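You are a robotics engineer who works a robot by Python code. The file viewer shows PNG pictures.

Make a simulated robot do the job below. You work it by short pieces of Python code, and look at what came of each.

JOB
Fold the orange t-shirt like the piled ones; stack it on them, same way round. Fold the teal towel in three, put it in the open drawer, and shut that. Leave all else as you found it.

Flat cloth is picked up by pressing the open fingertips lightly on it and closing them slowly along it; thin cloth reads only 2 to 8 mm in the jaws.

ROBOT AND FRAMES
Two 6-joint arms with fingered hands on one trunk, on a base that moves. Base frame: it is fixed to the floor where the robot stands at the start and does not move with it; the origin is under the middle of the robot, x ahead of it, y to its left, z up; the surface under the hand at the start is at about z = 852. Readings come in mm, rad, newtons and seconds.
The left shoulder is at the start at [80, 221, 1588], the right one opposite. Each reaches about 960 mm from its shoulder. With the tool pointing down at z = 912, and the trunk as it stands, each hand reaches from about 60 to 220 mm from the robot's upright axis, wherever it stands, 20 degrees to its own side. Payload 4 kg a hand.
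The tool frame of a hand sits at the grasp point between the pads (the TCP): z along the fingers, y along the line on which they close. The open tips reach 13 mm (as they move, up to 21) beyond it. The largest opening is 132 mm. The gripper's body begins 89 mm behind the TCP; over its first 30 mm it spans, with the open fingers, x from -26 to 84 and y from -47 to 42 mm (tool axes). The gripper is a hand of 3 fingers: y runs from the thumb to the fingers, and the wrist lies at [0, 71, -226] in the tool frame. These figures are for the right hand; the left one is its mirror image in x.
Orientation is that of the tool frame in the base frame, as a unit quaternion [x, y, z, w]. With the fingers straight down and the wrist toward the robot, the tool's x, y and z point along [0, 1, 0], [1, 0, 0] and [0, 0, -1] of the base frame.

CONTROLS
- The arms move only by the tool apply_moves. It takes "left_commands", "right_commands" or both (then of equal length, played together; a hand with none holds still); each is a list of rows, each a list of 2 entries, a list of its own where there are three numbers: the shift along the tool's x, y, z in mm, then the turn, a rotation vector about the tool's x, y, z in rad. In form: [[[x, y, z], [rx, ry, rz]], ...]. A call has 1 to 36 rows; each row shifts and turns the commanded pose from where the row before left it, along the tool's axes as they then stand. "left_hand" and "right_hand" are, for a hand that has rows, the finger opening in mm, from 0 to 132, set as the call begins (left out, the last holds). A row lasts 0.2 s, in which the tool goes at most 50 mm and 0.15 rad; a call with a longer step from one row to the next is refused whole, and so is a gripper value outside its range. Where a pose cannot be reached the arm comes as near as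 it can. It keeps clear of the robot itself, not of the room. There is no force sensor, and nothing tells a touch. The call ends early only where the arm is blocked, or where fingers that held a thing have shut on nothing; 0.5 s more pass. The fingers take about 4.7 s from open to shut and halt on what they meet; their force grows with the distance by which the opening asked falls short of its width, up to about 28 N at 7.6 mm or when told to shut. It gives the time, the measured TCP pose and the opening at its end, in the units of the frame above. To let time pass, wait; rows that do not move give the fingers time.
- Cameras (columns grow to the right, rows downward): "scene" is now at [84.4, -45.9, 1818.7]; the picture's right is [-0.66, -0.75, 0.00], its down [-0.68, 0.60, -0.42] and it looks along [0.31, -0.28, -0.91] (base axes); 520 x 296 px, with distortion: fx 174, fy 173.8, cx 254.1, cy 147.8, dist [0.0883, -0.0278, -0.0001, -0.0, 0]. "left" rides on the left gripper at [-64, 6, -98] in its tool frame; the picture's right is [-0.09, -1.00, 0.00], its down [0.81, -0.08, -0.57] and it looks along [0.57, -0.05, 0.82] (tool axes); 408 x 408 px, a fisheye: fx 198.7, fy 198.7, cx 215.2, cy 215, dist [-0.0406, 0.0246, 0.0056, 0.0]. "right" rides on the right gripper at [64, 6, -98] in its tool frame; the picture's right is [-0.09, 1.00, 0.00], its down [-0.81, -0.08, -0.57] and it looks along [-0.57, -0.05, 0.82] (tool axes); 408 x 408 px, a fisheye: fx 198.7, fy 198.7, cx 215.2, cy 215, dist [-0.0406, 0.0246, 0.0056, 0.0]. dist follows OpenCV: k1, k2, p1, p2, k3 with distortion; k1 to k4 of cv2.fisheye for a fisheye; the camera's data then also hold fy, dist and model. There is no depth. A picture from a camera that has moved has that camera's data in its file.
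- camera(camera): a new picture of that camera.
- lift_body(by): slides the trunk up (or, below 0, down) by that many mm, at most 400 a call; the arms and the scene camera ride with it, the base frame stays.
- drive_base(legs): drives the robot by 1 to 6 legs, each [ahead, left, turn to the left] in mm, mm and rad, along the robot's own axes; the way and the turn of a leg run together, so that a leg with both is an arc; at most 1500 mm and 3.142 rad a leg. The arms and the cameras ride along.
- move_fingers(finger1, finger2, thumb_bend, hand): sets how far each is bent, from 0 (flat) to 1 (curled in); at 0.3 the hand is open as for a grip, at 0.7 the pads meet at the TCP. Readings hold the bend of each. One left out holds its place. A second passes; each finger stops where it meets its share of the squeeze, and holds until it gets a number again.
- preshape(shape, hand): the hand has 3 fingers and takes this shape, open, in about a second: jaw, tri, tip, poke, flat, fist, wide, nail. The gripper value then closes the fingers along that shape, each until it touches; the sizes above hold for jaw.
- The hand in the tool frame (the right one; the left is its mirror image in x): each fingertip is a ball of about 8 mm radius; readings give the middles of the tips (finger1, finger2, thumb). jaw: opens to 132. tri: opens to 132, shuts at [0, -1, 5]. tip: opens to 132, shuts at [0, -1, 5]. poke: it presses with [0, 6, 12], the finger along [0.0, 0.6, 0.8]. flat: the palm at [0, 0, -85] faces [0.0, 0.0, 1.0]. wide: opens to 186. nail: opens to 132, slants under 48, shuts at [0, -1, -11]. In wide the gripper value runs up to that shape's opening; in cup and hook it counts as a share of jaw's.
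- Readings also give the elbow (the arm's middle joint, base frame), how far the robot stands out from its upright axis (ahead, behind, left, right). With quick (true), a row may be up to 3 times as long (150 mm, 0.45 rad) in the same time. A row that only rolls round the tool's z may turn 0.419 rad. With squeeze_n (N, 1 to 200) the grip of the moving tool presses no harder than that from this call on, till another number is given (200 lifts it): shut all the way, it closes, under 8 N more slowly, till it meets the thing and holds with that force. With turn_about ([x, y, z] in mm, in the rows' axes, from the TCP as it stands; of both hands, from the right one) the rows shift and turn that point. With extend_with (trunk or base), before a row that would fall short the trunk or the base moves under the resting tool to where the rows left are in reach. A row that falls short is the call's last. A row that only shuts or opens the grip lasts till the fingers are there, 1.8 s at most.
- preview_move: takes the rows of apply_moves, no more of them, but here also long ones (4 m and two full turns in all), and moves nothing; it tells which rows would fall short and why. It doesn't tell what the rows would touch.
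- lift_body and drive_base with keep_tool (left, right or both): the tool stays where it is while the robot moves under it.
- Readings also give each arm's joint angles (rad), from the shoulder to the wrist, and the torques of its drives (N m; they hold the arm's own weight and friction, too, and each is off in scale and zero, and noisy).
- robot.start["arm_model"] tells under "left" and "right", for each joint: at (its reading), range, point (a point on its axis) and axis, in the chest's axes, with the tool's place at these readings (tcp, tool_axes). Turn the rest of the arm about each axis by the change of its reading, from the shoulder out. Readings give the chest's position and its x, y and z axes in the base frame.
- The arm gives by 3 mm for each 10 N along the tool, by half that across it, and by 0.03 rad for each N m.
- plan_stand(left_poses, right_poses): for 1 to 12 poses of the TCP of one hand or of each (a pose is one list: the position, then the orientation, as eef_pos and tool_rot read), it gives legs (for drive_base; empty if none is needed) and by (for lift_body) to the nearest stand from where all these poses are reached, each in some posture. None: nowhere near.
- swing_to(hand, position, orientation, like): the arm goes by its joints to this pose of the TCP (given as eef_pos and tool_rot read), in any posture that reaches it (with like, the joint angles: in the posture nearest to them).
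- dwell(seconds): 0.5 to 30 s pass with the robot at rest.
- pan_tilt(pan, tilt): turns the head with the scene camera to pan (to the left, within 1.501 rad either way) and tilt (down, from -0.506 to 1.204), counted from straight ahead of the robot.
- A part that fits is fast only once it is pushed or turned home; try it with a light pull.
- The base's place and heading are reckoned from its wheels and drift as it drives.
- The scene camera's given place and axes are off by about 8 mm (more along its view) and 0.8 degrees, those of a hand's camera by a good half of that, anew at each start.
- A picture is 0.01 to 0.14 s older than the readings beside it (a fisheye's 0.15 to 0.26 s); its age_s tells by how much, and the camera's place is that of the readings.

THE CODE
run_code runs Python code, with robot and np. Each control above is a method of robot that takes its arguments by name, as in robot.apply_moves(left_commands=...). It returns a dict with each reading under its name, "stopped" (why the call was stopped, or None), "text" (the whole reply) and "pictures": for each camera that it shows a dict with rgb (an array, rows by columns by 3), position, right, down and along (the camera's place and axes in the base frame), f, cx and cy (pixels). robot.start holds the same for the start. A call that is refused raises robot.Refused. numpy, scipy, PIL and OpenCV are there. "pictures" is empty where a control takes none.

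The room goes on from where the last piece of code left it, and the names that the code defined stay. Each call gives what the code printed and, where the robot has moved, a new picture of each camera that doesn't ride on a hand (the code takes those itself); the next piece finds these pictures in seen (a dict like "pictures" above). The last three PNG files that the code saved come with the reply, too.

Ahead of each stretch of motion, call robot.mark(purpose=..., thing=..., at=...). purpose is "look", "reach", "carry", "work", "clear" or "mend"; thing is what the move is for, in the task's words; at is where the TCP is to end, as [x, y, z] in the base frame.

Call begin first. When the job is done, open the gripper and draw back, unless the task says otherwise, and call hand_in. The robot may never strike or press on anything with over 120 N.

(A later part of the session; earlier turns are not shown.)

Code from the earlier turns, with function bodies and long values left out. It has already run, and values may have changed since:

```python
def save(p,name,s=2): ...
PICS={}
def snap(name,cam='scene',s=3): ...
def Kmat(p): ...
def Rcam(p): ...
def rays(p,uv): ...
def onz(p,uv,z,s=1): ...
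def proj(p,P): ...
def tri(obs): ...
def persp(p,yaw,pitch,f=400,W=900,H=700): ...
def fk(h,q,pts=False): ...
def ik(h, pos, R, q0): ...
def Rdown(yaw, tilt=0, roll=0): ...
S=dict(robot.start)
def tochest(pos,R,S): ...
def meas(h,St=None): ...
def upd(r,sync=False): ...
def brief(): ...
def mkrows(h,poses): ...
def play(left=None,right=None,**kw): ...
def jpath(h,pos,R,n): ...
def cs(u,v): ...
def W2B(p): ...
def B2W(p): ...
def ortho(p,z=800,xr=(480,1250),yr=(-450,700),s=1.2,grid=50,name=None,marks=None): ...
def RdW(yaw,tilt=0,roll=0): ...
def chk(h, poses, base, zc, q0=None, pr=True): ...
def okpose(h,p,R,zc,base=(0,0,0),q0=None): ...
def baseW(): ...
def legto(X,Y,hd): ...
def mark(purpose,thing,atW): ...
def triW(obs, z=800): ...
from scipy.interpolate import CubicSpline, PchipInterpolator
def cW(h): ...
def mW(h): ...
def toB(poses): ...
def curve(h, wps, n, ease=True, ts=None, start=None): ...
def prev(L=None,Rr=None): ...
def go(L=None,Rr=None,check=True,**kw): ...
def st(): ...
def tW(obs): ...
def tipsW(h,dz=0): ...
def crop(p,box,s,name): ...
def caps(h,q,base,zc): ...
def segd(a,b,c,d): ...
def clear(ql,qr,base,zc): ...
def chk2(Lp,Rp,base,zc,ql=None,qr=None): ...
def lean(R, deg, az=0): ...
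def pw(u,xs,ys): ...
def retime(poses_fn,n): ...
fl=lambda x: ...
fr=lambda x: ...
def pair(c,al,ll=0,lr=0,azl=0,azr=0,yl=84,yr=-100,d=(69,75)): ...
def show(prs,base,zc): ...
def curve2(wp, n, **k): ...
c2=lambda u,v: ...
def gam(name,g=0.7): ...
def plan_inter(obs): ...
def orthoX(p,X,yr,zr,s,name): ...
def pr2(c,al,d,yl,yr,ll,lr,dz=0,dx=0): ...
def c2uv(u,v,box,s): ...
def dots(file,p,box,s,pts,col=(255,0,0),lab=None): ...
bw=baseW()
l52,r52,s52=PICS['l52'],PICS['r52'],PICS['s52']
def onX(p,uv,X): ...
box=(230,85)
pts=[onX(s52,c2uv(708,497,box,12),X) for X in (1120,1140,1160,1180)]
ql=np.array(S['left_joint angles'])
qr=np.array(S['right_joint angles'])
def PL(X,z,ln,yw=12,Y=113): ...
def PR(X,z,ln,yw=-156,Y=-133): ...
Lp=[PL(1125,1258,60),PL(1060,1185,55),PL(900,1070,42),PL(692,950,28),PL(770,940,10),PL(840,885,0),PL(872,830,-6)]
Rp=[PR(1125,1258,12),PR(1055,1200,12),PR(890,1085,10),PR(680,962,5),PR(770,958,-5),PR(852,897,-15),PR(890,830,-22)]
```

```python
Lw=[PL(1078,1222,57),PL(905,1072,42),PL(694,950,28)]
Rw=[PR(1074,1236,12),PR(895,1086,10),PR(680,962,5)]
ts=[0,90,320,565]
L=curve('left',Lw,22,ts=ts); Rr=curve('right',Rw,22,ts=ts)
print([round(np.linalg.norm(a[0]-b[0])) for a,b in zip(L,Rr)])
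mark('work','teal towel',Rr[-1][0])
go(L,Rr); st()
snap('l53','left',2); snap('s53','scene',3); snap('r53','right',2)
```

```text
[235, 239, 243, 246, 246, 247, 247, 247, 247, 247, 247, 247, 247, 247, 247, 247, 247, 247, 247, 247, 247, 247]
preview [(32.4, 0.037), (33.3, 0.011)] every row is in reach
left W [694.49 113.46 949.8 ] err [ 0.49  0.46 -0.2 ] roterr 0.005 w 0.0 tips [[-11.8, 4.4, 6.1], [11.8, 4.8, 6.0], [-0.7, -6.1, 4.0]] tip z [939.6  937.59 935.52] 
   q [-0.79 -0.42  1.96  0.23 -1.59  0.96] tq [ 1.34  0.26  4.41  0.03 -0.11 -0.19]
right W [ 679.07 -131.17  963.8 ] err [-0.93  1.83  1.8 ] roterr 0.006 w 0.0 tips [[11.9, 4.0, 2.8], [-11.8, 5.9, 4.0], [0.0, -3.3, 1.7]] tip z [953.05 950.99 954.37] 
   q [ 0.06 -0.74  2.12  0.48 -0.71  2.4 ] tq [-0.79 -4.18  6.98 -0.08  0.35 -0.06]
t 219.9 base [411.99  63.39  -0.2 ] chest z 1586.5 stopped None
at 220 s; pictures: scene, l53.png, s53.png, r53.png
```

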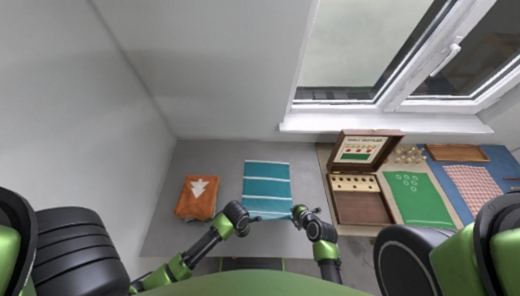

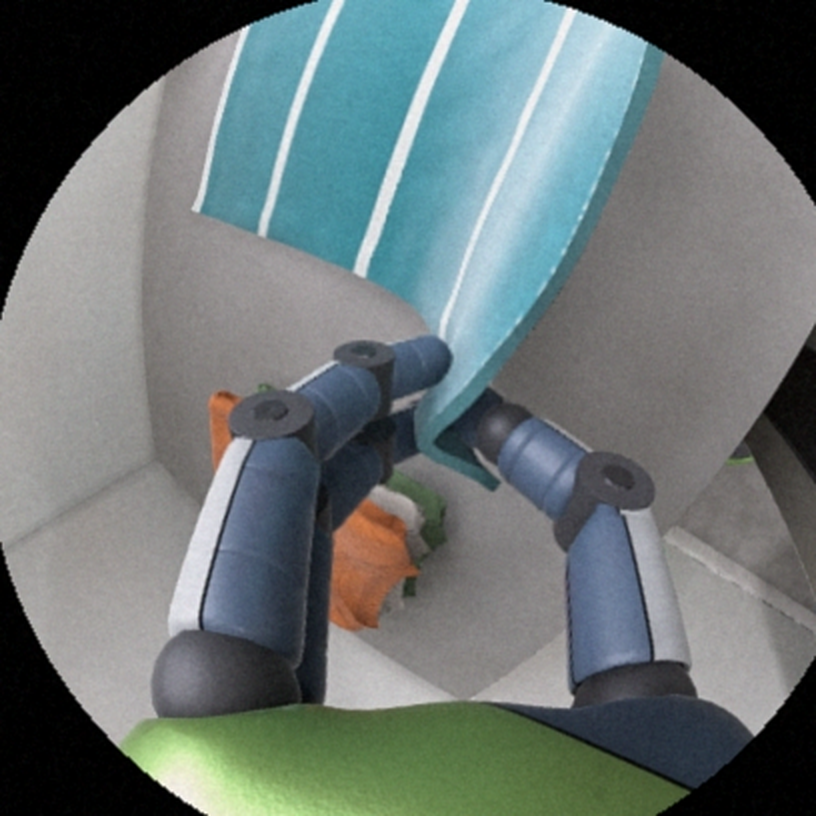

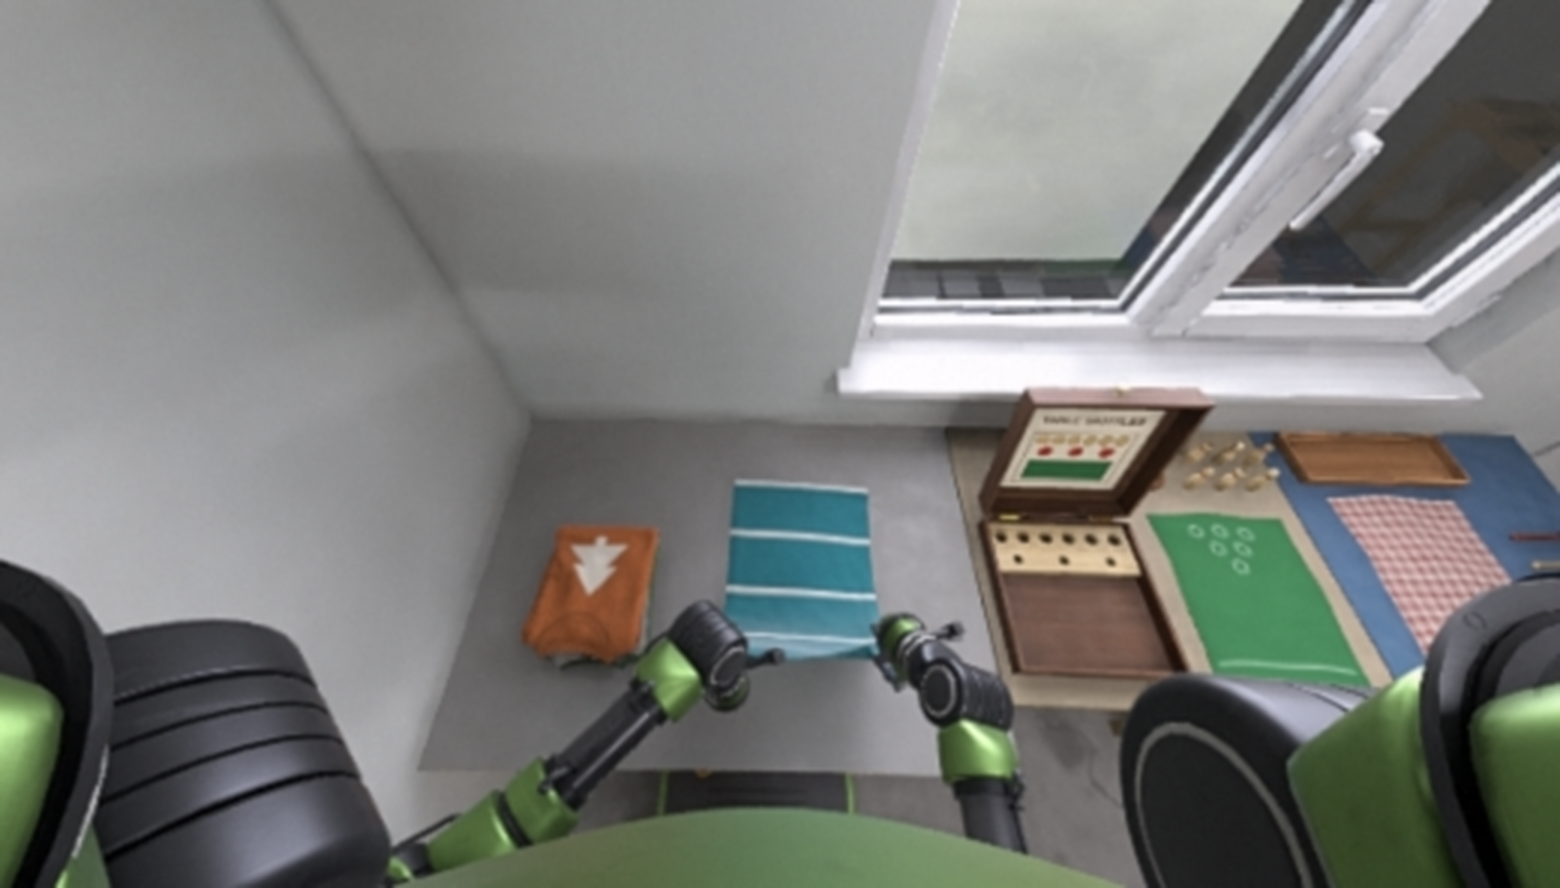

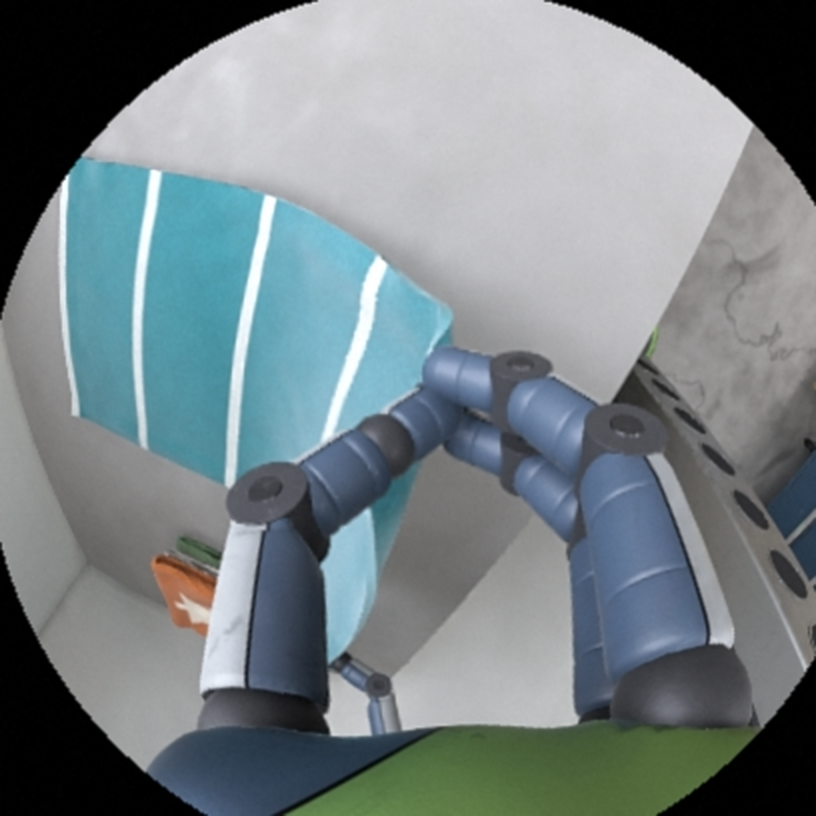

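```python
l53,r53,s53=PICS['l53'],PICS['r53'],PICS['s53']
ortho(s53,805,(640,1140),(-220,240),2,50,'c1.png')
ortho(r53,805,(640,1140),(-220,240),2,50,'c2.png')
ortho(l53,805,(640,1140),(-220,240),2,50,'c3.png')
print('s1R',tW([(s53,(876,641),3),(r53,(383,260),2)]))
print('s2R',tW([(s53,(876,598),3),(r53,(270,197),2)]))
print('s3R',tW([(s53,(872,542),3),(r53,(155,171),2)]))
print('s2L',tW([(s53,(727,588),3),(l53,(360,275),2),(r53,(230,485),2)]))
print('s3L',tW([(s53,(730,532),3),(l53,(262,235),2),(r53,(143,448),2)]))
print('hemL',tW([(s53,(735,479),3),(l53,(192,209),2),(r53,(73,414),2)]))
print('B tip',[np.round(mW('left')[1].T@(B2W(np.array(l53['position'])+rays(l53,np.array([[496.5/2-.5,488.5/2-.5]]))[0]*t)-mW('left')[0])) for t in (110,120,130,140)])
```

```text
s1R (array([ 731.03, -140.23,  821.79]), [4.8, 4.8])
s2R (array([ 825.26, -158.32,  787.43]), [2.2, 2.2])
s3R (array([ 940.3 , -165.53,  790.43]), [2.9, 2.9])
s2L (array([839.3 , 135.78, 790.84]), [3.3, 2.9, 2.8])
s3L (array([959.84, 131.82, 794.64]), [3.3, 4.0, 0.8])
hemL (array([1083.  ,  123.51,  803.25]), [3.8, 4.4, 1.6])
B tip [array([ 10., -19., -19.]), array([ 16., -21., -12.]), array([ 23., -23.,  -5.]), array([ 29., -26.,   2.])]
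at 220 s; pictures: c1.png, c2.png, c3.png
```

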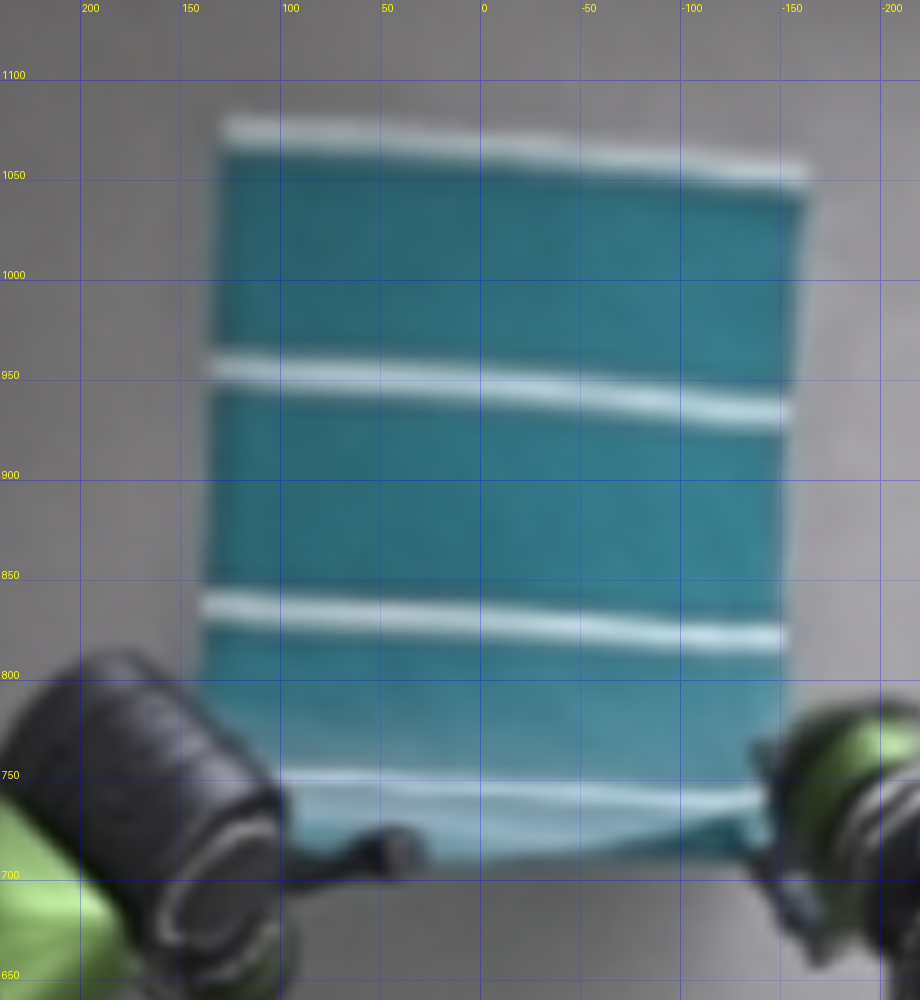

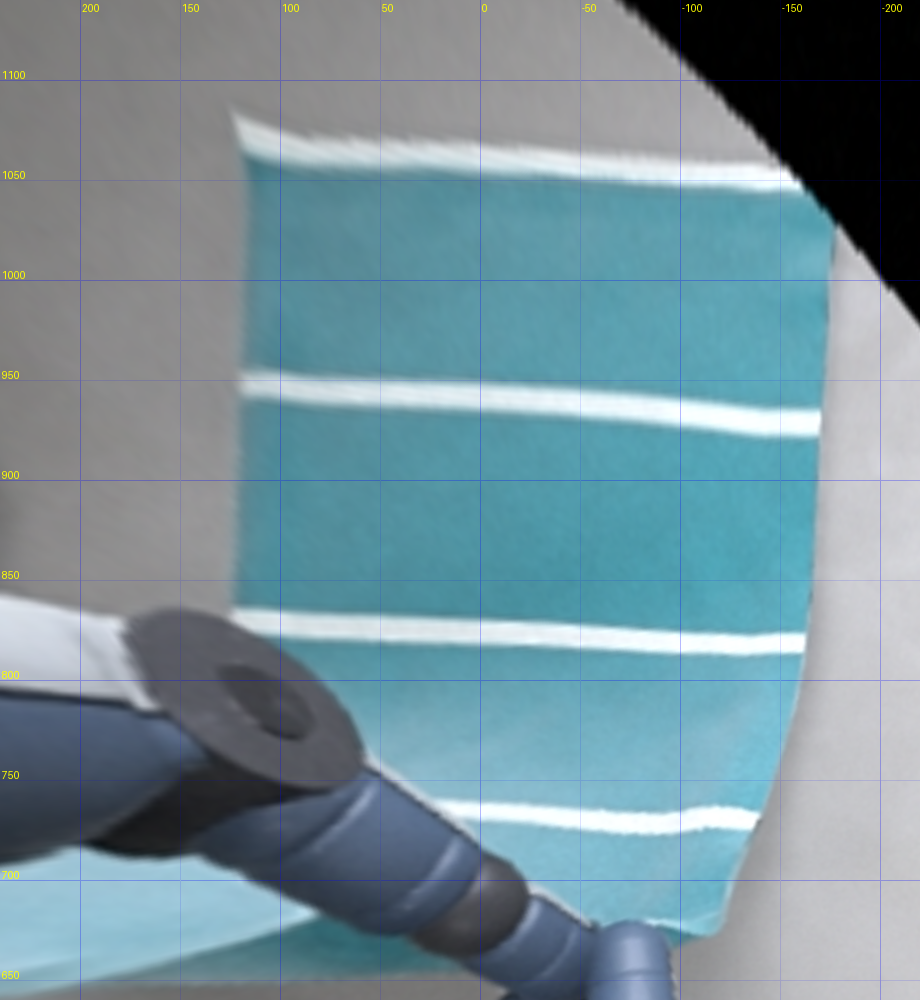

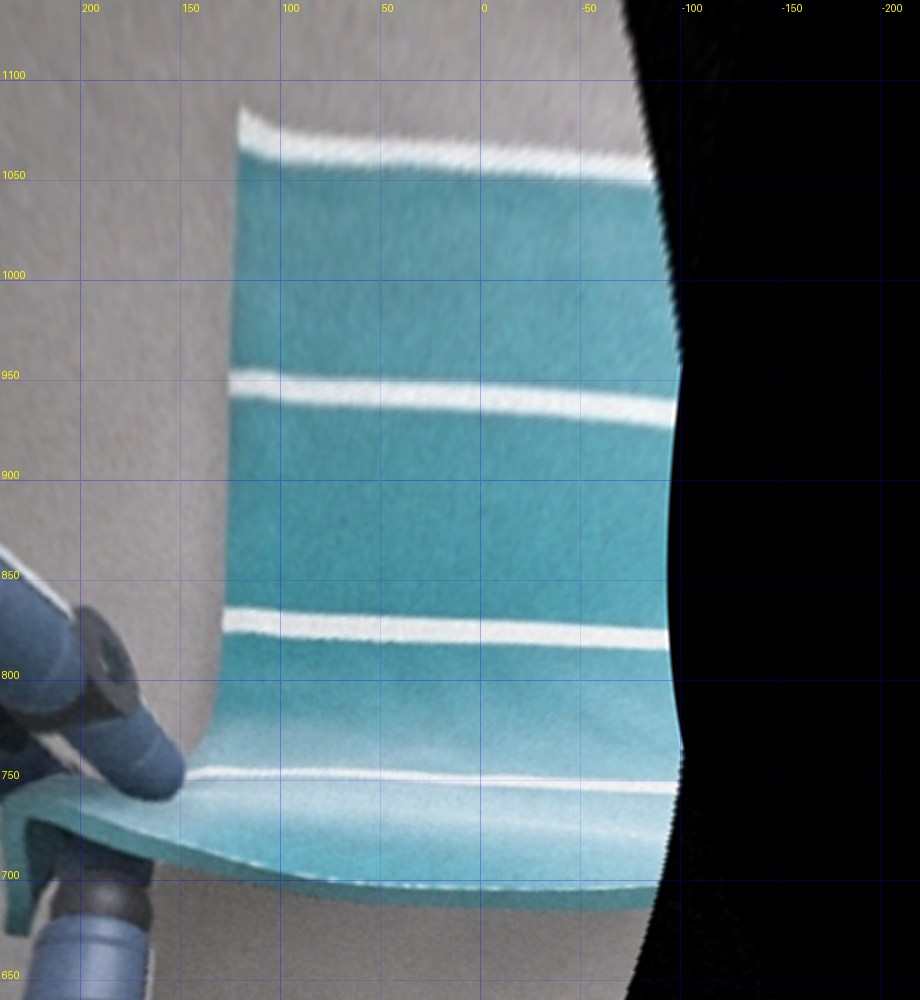

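```python
Lw=[PL(750,935,16,10,108),PL(808,911,8,6,103),PL(846,874,1,2,100),PL(861,829,-3,0,98)]
Rw=[PR(736,950,-2,-157,-138),PR(797,925,-9,-158,-143),PR(843,882,-16,-159,-146),PR(862,828,-22,-160,-148)]
ts=[0,58,120,178,230]
L=curve('left',Lw,13,ts=ts); Rr=curve('right',Rw,13,ts=ts)
print([round(np.linalg.norm(a[0]-b[0])) for a,b in zip(L,Rr)])
mark('work','teal towel',Rr[-1][0])
go(L,Rr); st()
snap('l54','left',2); snap('s54','scene',3); snap('r54','right',2)
```

```text
[247, 247, 247, 247, 247, 247, 247, 246, 246, 246, 246, 246, 246]
preview [(22.6, 0.066), (24.5, 0.046)] left hand would fall short: row 13 (row 13: the arm is stretched; short by 4.0 mm and 0.0 rad; the last pose is in reach with the trunk moved by -50.0 mm; with extend_with the robot looks for a place from which the rows are in reach)
left fingertips at the last pose, as now bent (base frame): [[-852.0, 178.0, 823.0], [-859.0, 155.0, 823.0], [-846.0, 164.0, 825.0]]
right fingertips at the last pose, as now bent (base frame): [[-775.0, 411.0, 826.0], [-771.0, 387.0, 829.0], [-780.0, 399.0, 826.0]]
Traceback (most recent call last):
  File "code102", line 7, in <module>
    go(L,Rr); st()
    ~~^^^^^^
  File "code18", line 30, in go
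    if check and not prev(L,Rr): raise RuntimeError('not reachable')
                                 ^^^^^^^^^^^^^^^^^^^^^^^^^^^^^^^^^^^
RuntimeError: not reachable
at 220 s; pictures: scene
```

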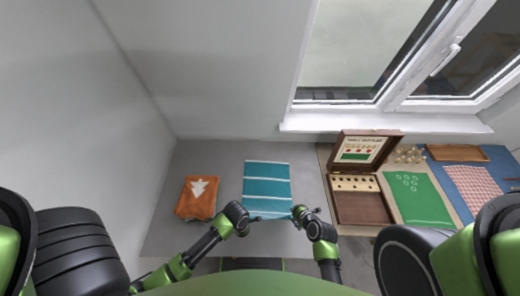

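```python
Lw=[PL(750,936,16,10,108),PL(810,914,7,5,103),PL(858,870,-4,0,98)]
Rw=[PR(736,951,-2,-157,-138),PR(799,927,-11,-158,-143),PR(860,869,-22,-160,-148)]
ts=[0,58,122,195]
L=curve('left',Lw,11,ts=ts); Rr=curve('right',Rw,11,ts=ts)
mark('work','teal towel',Rr[-1][0]-np.array([0,0,42]))
go(L,Rr)
r=robot.lift_body(by=-42); upd(r,True); st()
snap('l54','left',2); snap('s54','scene',3); snap('r54','right',2)
```

```text
preview [(22.5, 0.068), (23.9, 0.055)] every row is in reach
left W [859.17  97.91 827.7 ] err [0. 0. 0.] roterr 0.0 w 0.0 tips [[-11.8, 4.4, 6.1], [11.8, 4.8, 6.0], [-0.7, -6.1, 4.0]] tip z [813.26 813.41 816.15] 
   q [-0.39  0.43  0.74  0.29 -1.88  0.39] tq [ 0.25 14.32  3.27  0.32 -0.59 -0.32]
right W [ 860.59 -147.6   827.9 ] err [0. 0. 0.] roterr 0.0 w 0.0 tips [[11.6, 1.0, 2.7], [-12.0, 7.2, 4.0], [0.3, -1.5, 1.8]] tip z [816.27 820.28 817.66] 
   q [ 0.04  0.07  1.29  0.26 -1.1   2.71] tq [-1.26 10.04  5.75  0.08  0.11  0.04]
t 224.5 base [411.99  63.39  -0.2 ] chest z 1543.7 stopped None
at 225 s; pictures: scene, l54.png, s54.png, r54.png
```

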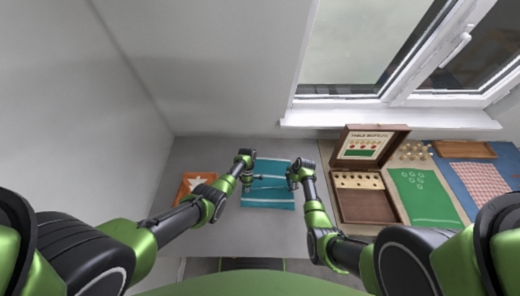

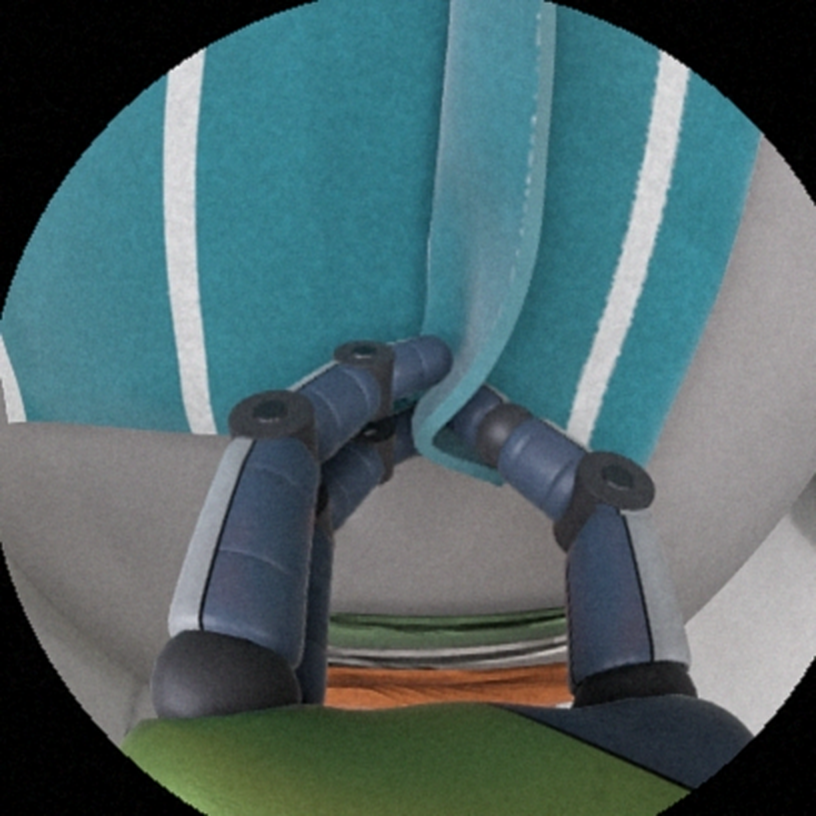

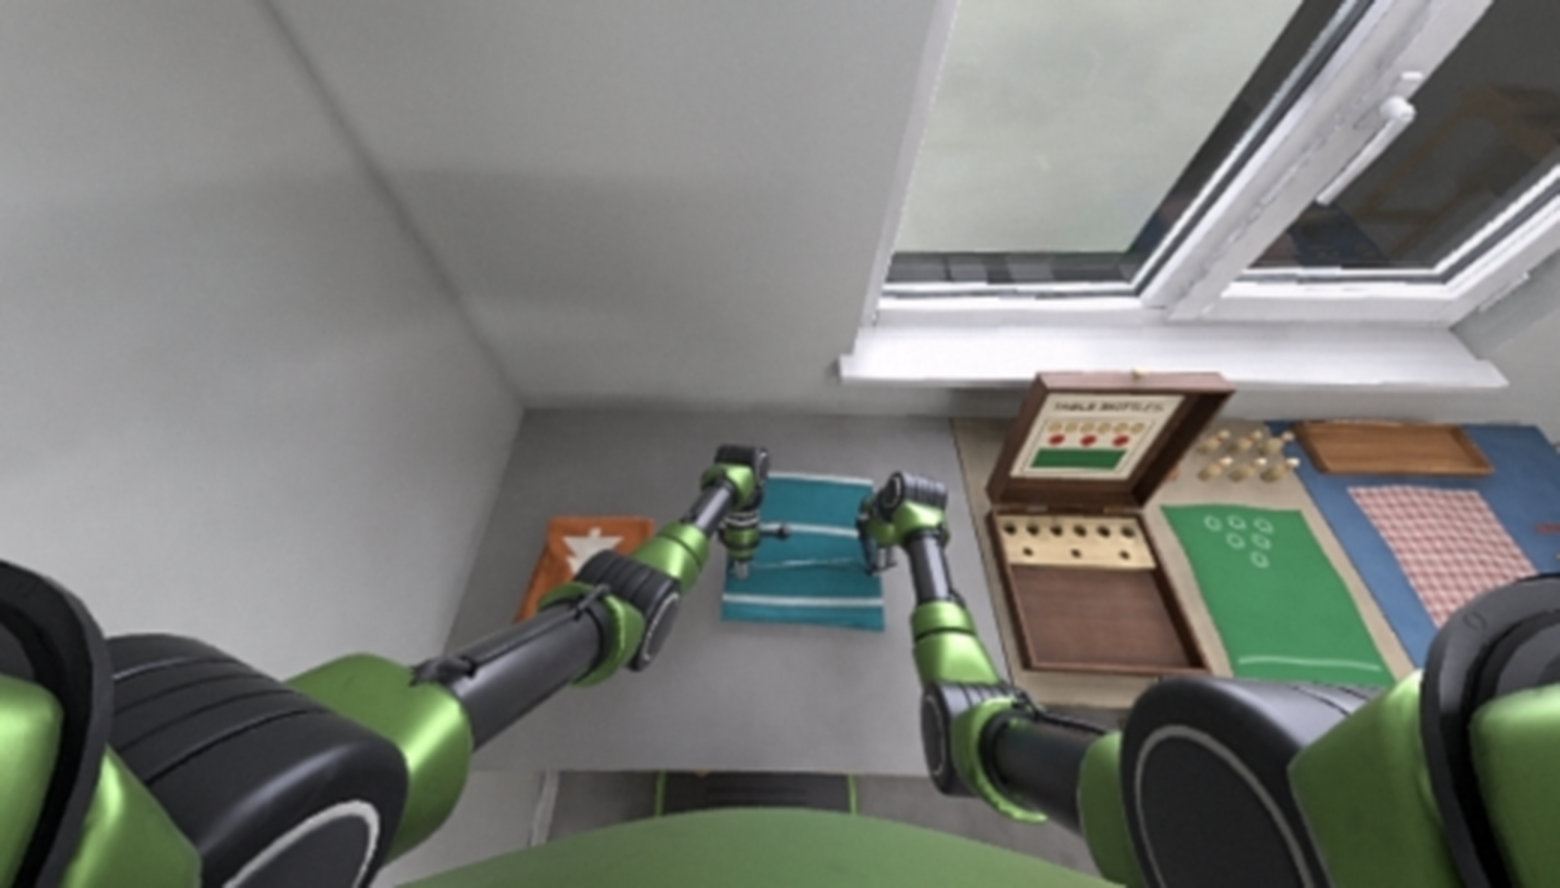

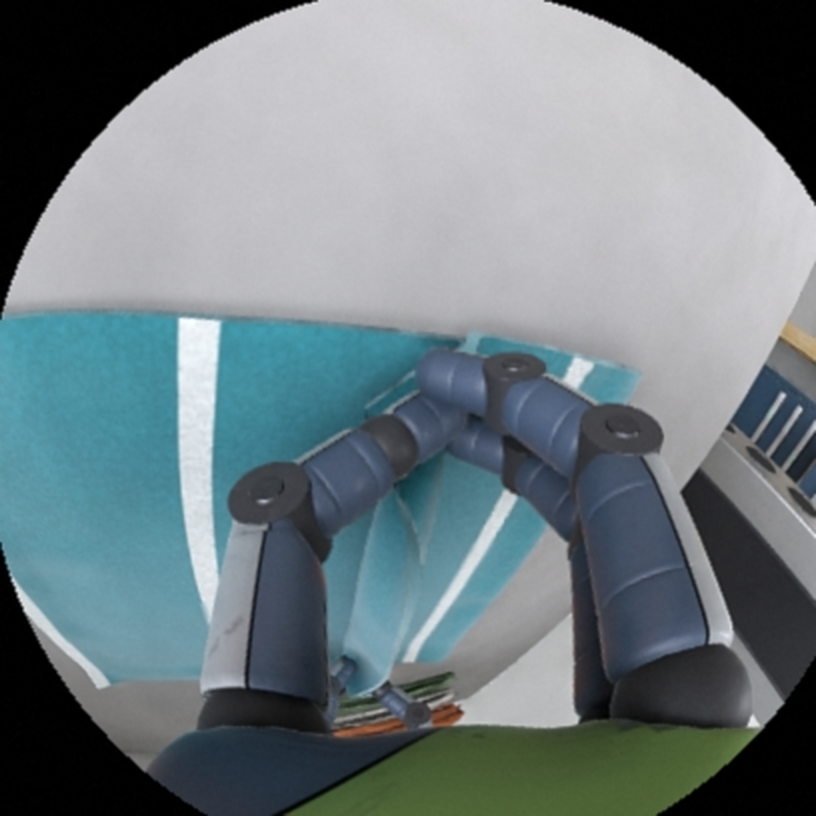

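```python
l54,r54,s54=PICS['l54'],PICS['r54'],PICS['s54']
ortho(s54,808,(700,1120),(-220,200),2,50,'c1.png')
ortho(r54,808,(700,1120),(-220,200),2,50,'c2.png')
ortho(l54,808,(700,1120),(-220,200),2,50,'c3.png')
print('lip mid',tW([(l54,(540,150),2),(r54,(410,620),2)]))
```

```text
lip mid (array([831.76,  17.2 , 816.95]), [5.4, 5.4])
at 225 s; pictures: c1.png, c2.png, c3.png
```

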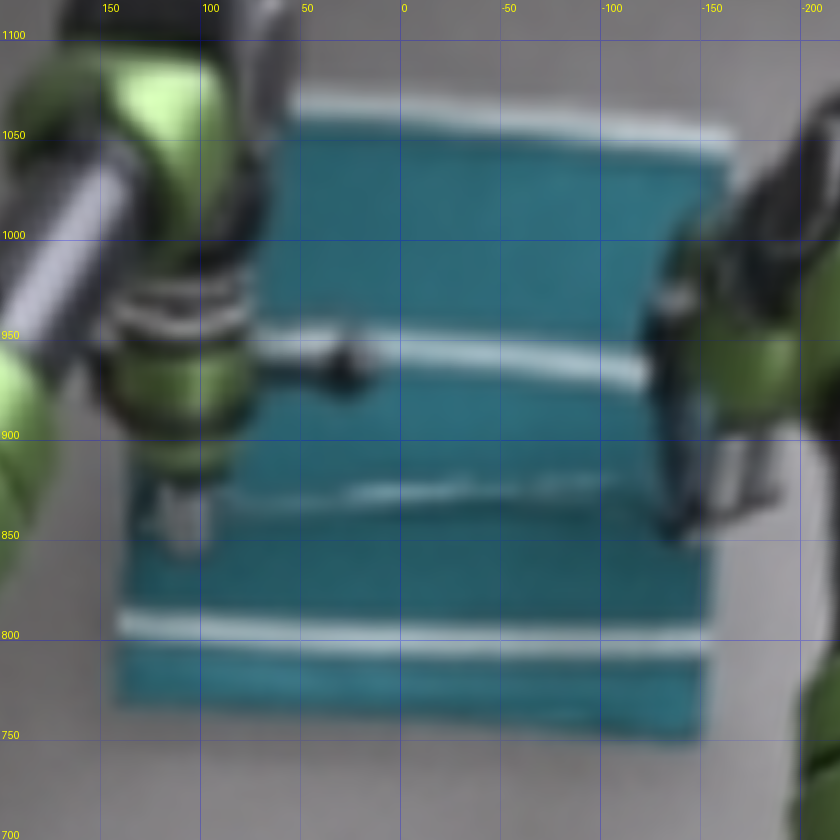

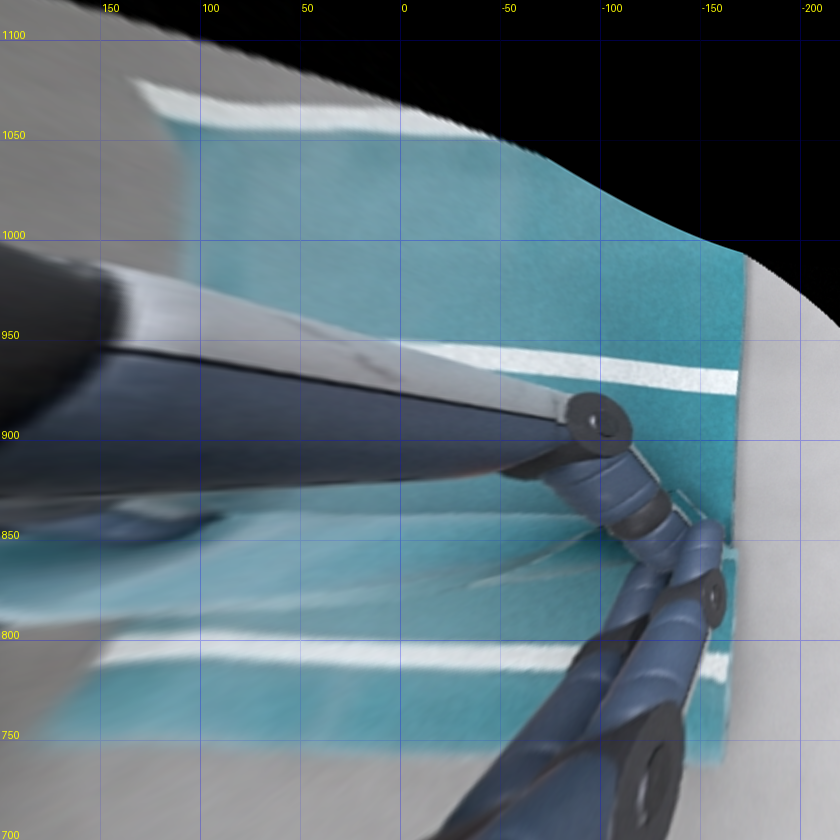

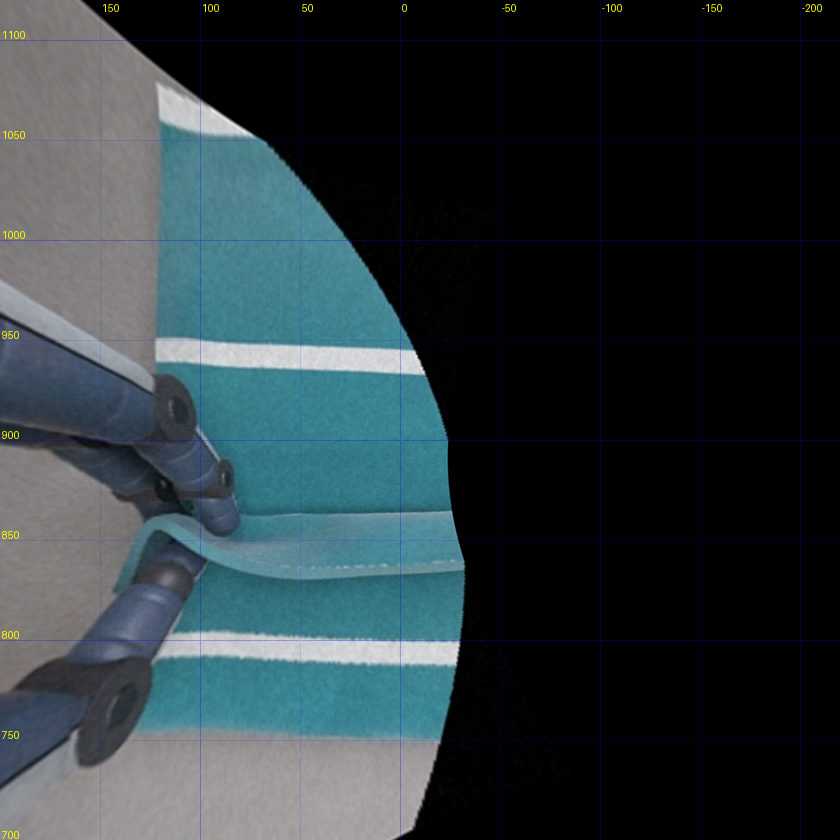

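```python
L=[PL(862,827.5,-3,2,98),PL(866,827,-2,4,98),PL(871,826.5,0,6,97),PL(879,826,2,8,96),PL(890,826,4,9,95),PL(902,827,7,10,94),PL(914,830,10,10,93)]
Rr=[PR(864,828,-22,-160,-148),PR(869,828,-23,-160,-148),PR(874,827.5,-24,-160,-148),PR(878,827,-25,-160,-148),PR(880,827,-25,-160,-148),PR(881,827,-25,-160,-148),PR(881,827,-25,-160,-148)]
mark('work','teal towel',L[-1][0])
go(L,Rr,left_hand=30); st()
snap('l55','left',2); snap('s55','scene',3); snap('r55','right',2)
```

```text
preview [(12.4, 0.055), (5.0, 0.017)] every row is in reach
left W [913.39  93.18 830.7 ] err [-0.61  0.18  0.7 ] roterr 0.003 w 29.0 tips [[-11.4, 23.2, 6.8], [11.5, 23.4, 5.7], [-0.4, -24.0, 4.2]] tip z [820.27 820.67 814.53] 
   q [-0.38  0.36  0.9   0.29 -1.7   0.52] tq [ 0.56 12.92  4.64  0.37 -0.49 -0.23]
right W [ 881.24 -147.28  827.1 ] err [0.24 0.72 0.1 ] roterr 0.005 w 0.0 tips [[11.6, 1.0, 2.7], [-12.0, 7.2, 4.0], [0.3, -1.5, 1.8]] tip z [815.36 820.04 816.83] 
   q [ 0.04  0.16  1.16  0.26 -1.11  2.72] tq [-1.26 11.25  6.35  0.07 -0.11  0.11]
t 227.5 base [411.99  63.39  -0.2 ] chest z 1543.6 stopped None
at 227 s; pictures: scene, l55.png, s55.png, r55.png
```

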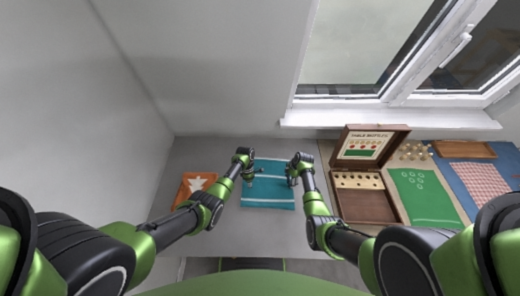

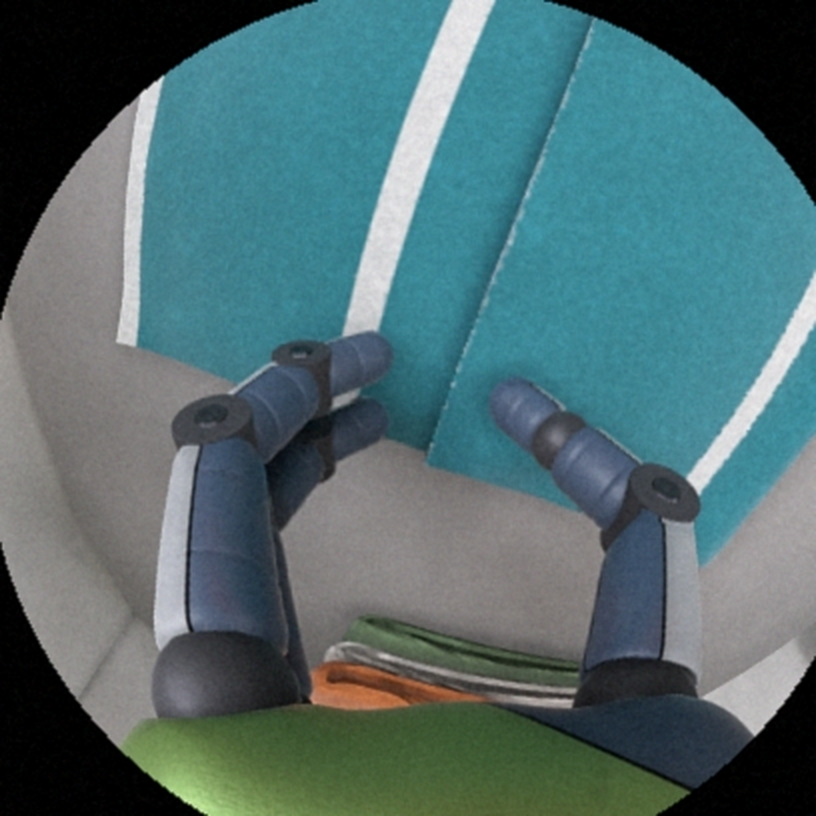

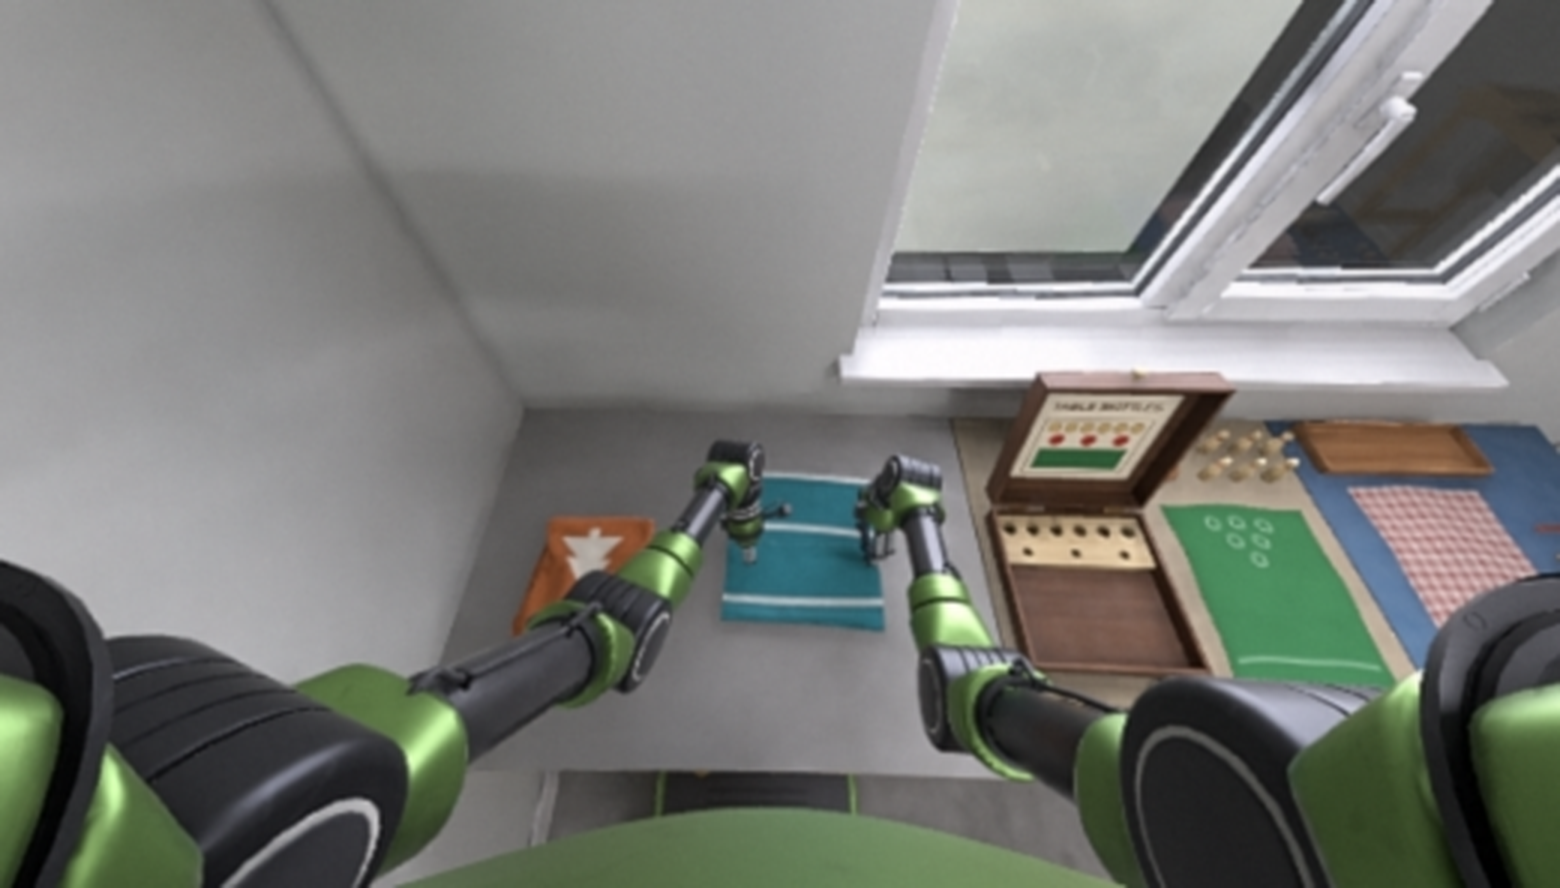

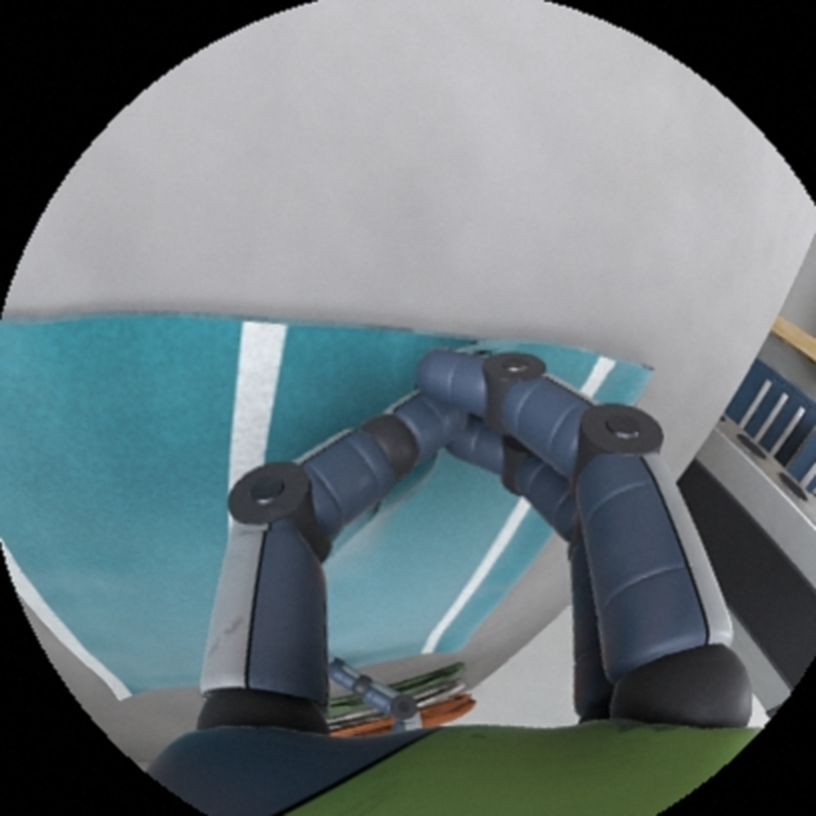

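```python
ql=np.array(S['left_joint angles']); qr=np.array(S['right_joint angles']); zc=S['chest position'][2]
n=24
L=[]
P=PchipInterpolator([0,0.2,0.5,0.8,1],[[914,93,830],[922,98,868],[950,102,890],[1020,100,882],[1055,98,858]])
for i in range(1,n+1):
    t=i/n; w=0.85*t+0.15*(0.5-0.5*np.cos(np.pi*t))
    L.append((P(t),lean(RdW(10-192*w),10*(1-t),0)))
Rr=[PR(882,827,-25,-160,-148),PR(885,827,-24,-160,-149),PR(890,826.5,-22,-160,-150),PR(897,826,-19,-160,-151),PR(906,826,-16,-160,-152),PR(917,827,-13,-160,-153)]
Rr+=curve('right',[PR(945,845,-8,-162,-152),PR(1000,872,-2,-165,-150),PR(1038,858,0,-167,-148)],n-6,start=Rr[-1])
a,b=chk2(L[::3]+L[-1:],Rr[::3]+Rr[-1:],bw,zc,ql,qr); prev(L,Rr)
```

```text
[915.  94. 840.] [-0.39  0.4   0.86  0.23 -1.74  0.42] 0 | [ 882. -148.  827.] [ 0.03  0.19  1.12  0.26 -1.1   2.71] 0 (118, 'cam', 'lk')
[920.  97. 864.] [-0.42  0.42  0.89  0.01 -1.88  0.11] 0 | [ 897. -151.  826.] [ 0.04  0.16  1.16  0.28 -1.02  2.68] 0 (129, 'cam', 'lk')
[928. 100. 878.] [-0.47  0.44  0.91 -0.24 -1.91 -0.27] 0 | [ 921. -153.  830.] [ 0.05  0.15  1.19  0.31 -0.92  2.64] 0 (113, 'wr', 'wr')
[940. 102. 888.] [-0.5   0.43  0.94 -0.48 -1.84 -0.68] 0 | [ 937. -152.  840.] [ 0.04  0.15  1.22  0.3  -0.89  2.66] 0 (93, 'wr', 'wr')
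[957. 102. 890.] [-0.52  0.41  0.98 -0.66 -1.65 -1.07] 0 | [ 959. -152.  854.] [ 0.04  0.17  1.23  0.28 -0.86  2.69] 0 (83, 'wr', 'wr')
[987. 101. 887.] [-0.5   0.41  0.96 -0.75 -1.36 -1.42] 0 | [ 984. -151.  868.] [ 0.03  0.2   1.23  0.27 -0.84  2.72] 0 (87, 'wr', 'wr')
[1018.  100.  882.] [-0.45  0.43  0.91 -0.72 -1.05 -1.79] 0 | [1008. -150.  871.] [ 0.02  0.24  1.17  0.26 -0.78  2.74] 0 (103, 'wr', 'wr')
[1042.   99.  871.] [-0.39  0.47  0.82 -0.57 -0.76 -2.22] 0 | [1028. -149.  864.] [ 0.02  0.3   1.06  0.25 -0.71  2.75] 0 (125, 'wr', 'wr')
[1055.   98.  858.] [-0.35  0.53  0.67 -0.39 -0.57 -2.56] 0 | [1038. -148.  858.] [ 0.01  0.33  0.99  0.26 -0.66  2.75] 0 (141, 'wr', 'wr')
preview [(11.3, 0.152), (11.1, 0.052)] every row is in reach
left fingertips at the last pose, as now bent (base frame): [[-1018.0, 204.0, 853.0], [-1010.0, 227.0, 853.0], [-1058.0, 231.0, 855.0]]
right fingertips at the last pose, as now bent (base frame): [[-944.0, 464.0, 856.0], [-940.0, 440.0, 855.0], [-948.0, 453.0, 858.0]]
at 227 s; pictures: scene
```

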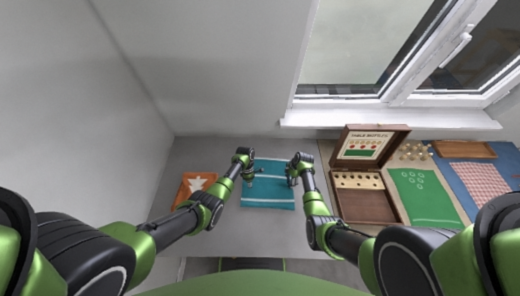

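```python
L=[]
for i in range(1,n+1):
    t=i/n; w=0.95*t+0.05*(0.5-0.5*np.cos(np.pi*t))
    L.append((P(t),lean(RdW(10-192*w),10*(1-t),0)))
mark('reach','teal towel',Rr[-1][0])
go(L,Rr,left_hand=36,right_hand=36); st()
snap('l56','left',2); snap('s56','scene',3); snap('r56','right',2)
l56,r56,s56=PICS['l56'],PICS['r56'],PICS['s56']
ortho(r56,805,(720,1120),(-240,160),2,50,'c2.png',marks=tipsW('right'))
ortho(l56,805,(720,1120),(-200,200),2,50,'c3.png',marks=tipsW('left'))
```

```text
preview [(11.3, 0.144), (11.1, 0.052)] every row is in reach
left W [1054.54   98.42  858.2 ] err [-0.46  0.42  0.2 ] roterr 0.003 w 34.6 tips [[-11.7, 26.5, 6.3], [12.2, 26.6, 5.6], [-0.1, -26.7, 3.6]] tip z [843.85 844.62 846.61] 
   q [-0.36  0.49  0.76 -0.37 -0.6  -2.58] tq [ 0.32 16.74  4.8   0.02  0.36 -0.28]
right W [1037.7  -147.39  858.1 ] err [-0.3   0.61  0.1 ] roterr 0.005 w 35.3 tips [[12.5, 26.4, 5.1], [-11.9, 25.3, 5.8], [-0.2, -27.2, 4.2]] tip z [844.95 844.28 845.94] 
   q [ 0.02  0.3   1.04  0.26 -0.68  2.75] tq [-1.57 14.67  6.41  0.06  0.53 -0.02]
t 233.0 base [411.99  63.39  -0.2 ] chest z 1543.6 stopped None
Traceback (most recent call last):
  File "code107", line 9, in <module>
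    ortho(r56,805,(720,1120),(-240,160),2,50,'c2.png',marks=tipsW('right'))
    ~~~~~^^^^^^^^^^^^^^^^^^^^^^^^^^^^^^^^^^^^^^^^^^^^^^^^^^^^^^^^^^^^^^^^^^
  File "code12", line 22, in ortho
    for m in (marks or []):
              ^^^^^^^^^^^
ValueError: The truth value of an array with more than one element is ambiguous. Use a.any() or a.all()
at 233 s; pictures: scene, l56.png, s56.png, r56.png
```

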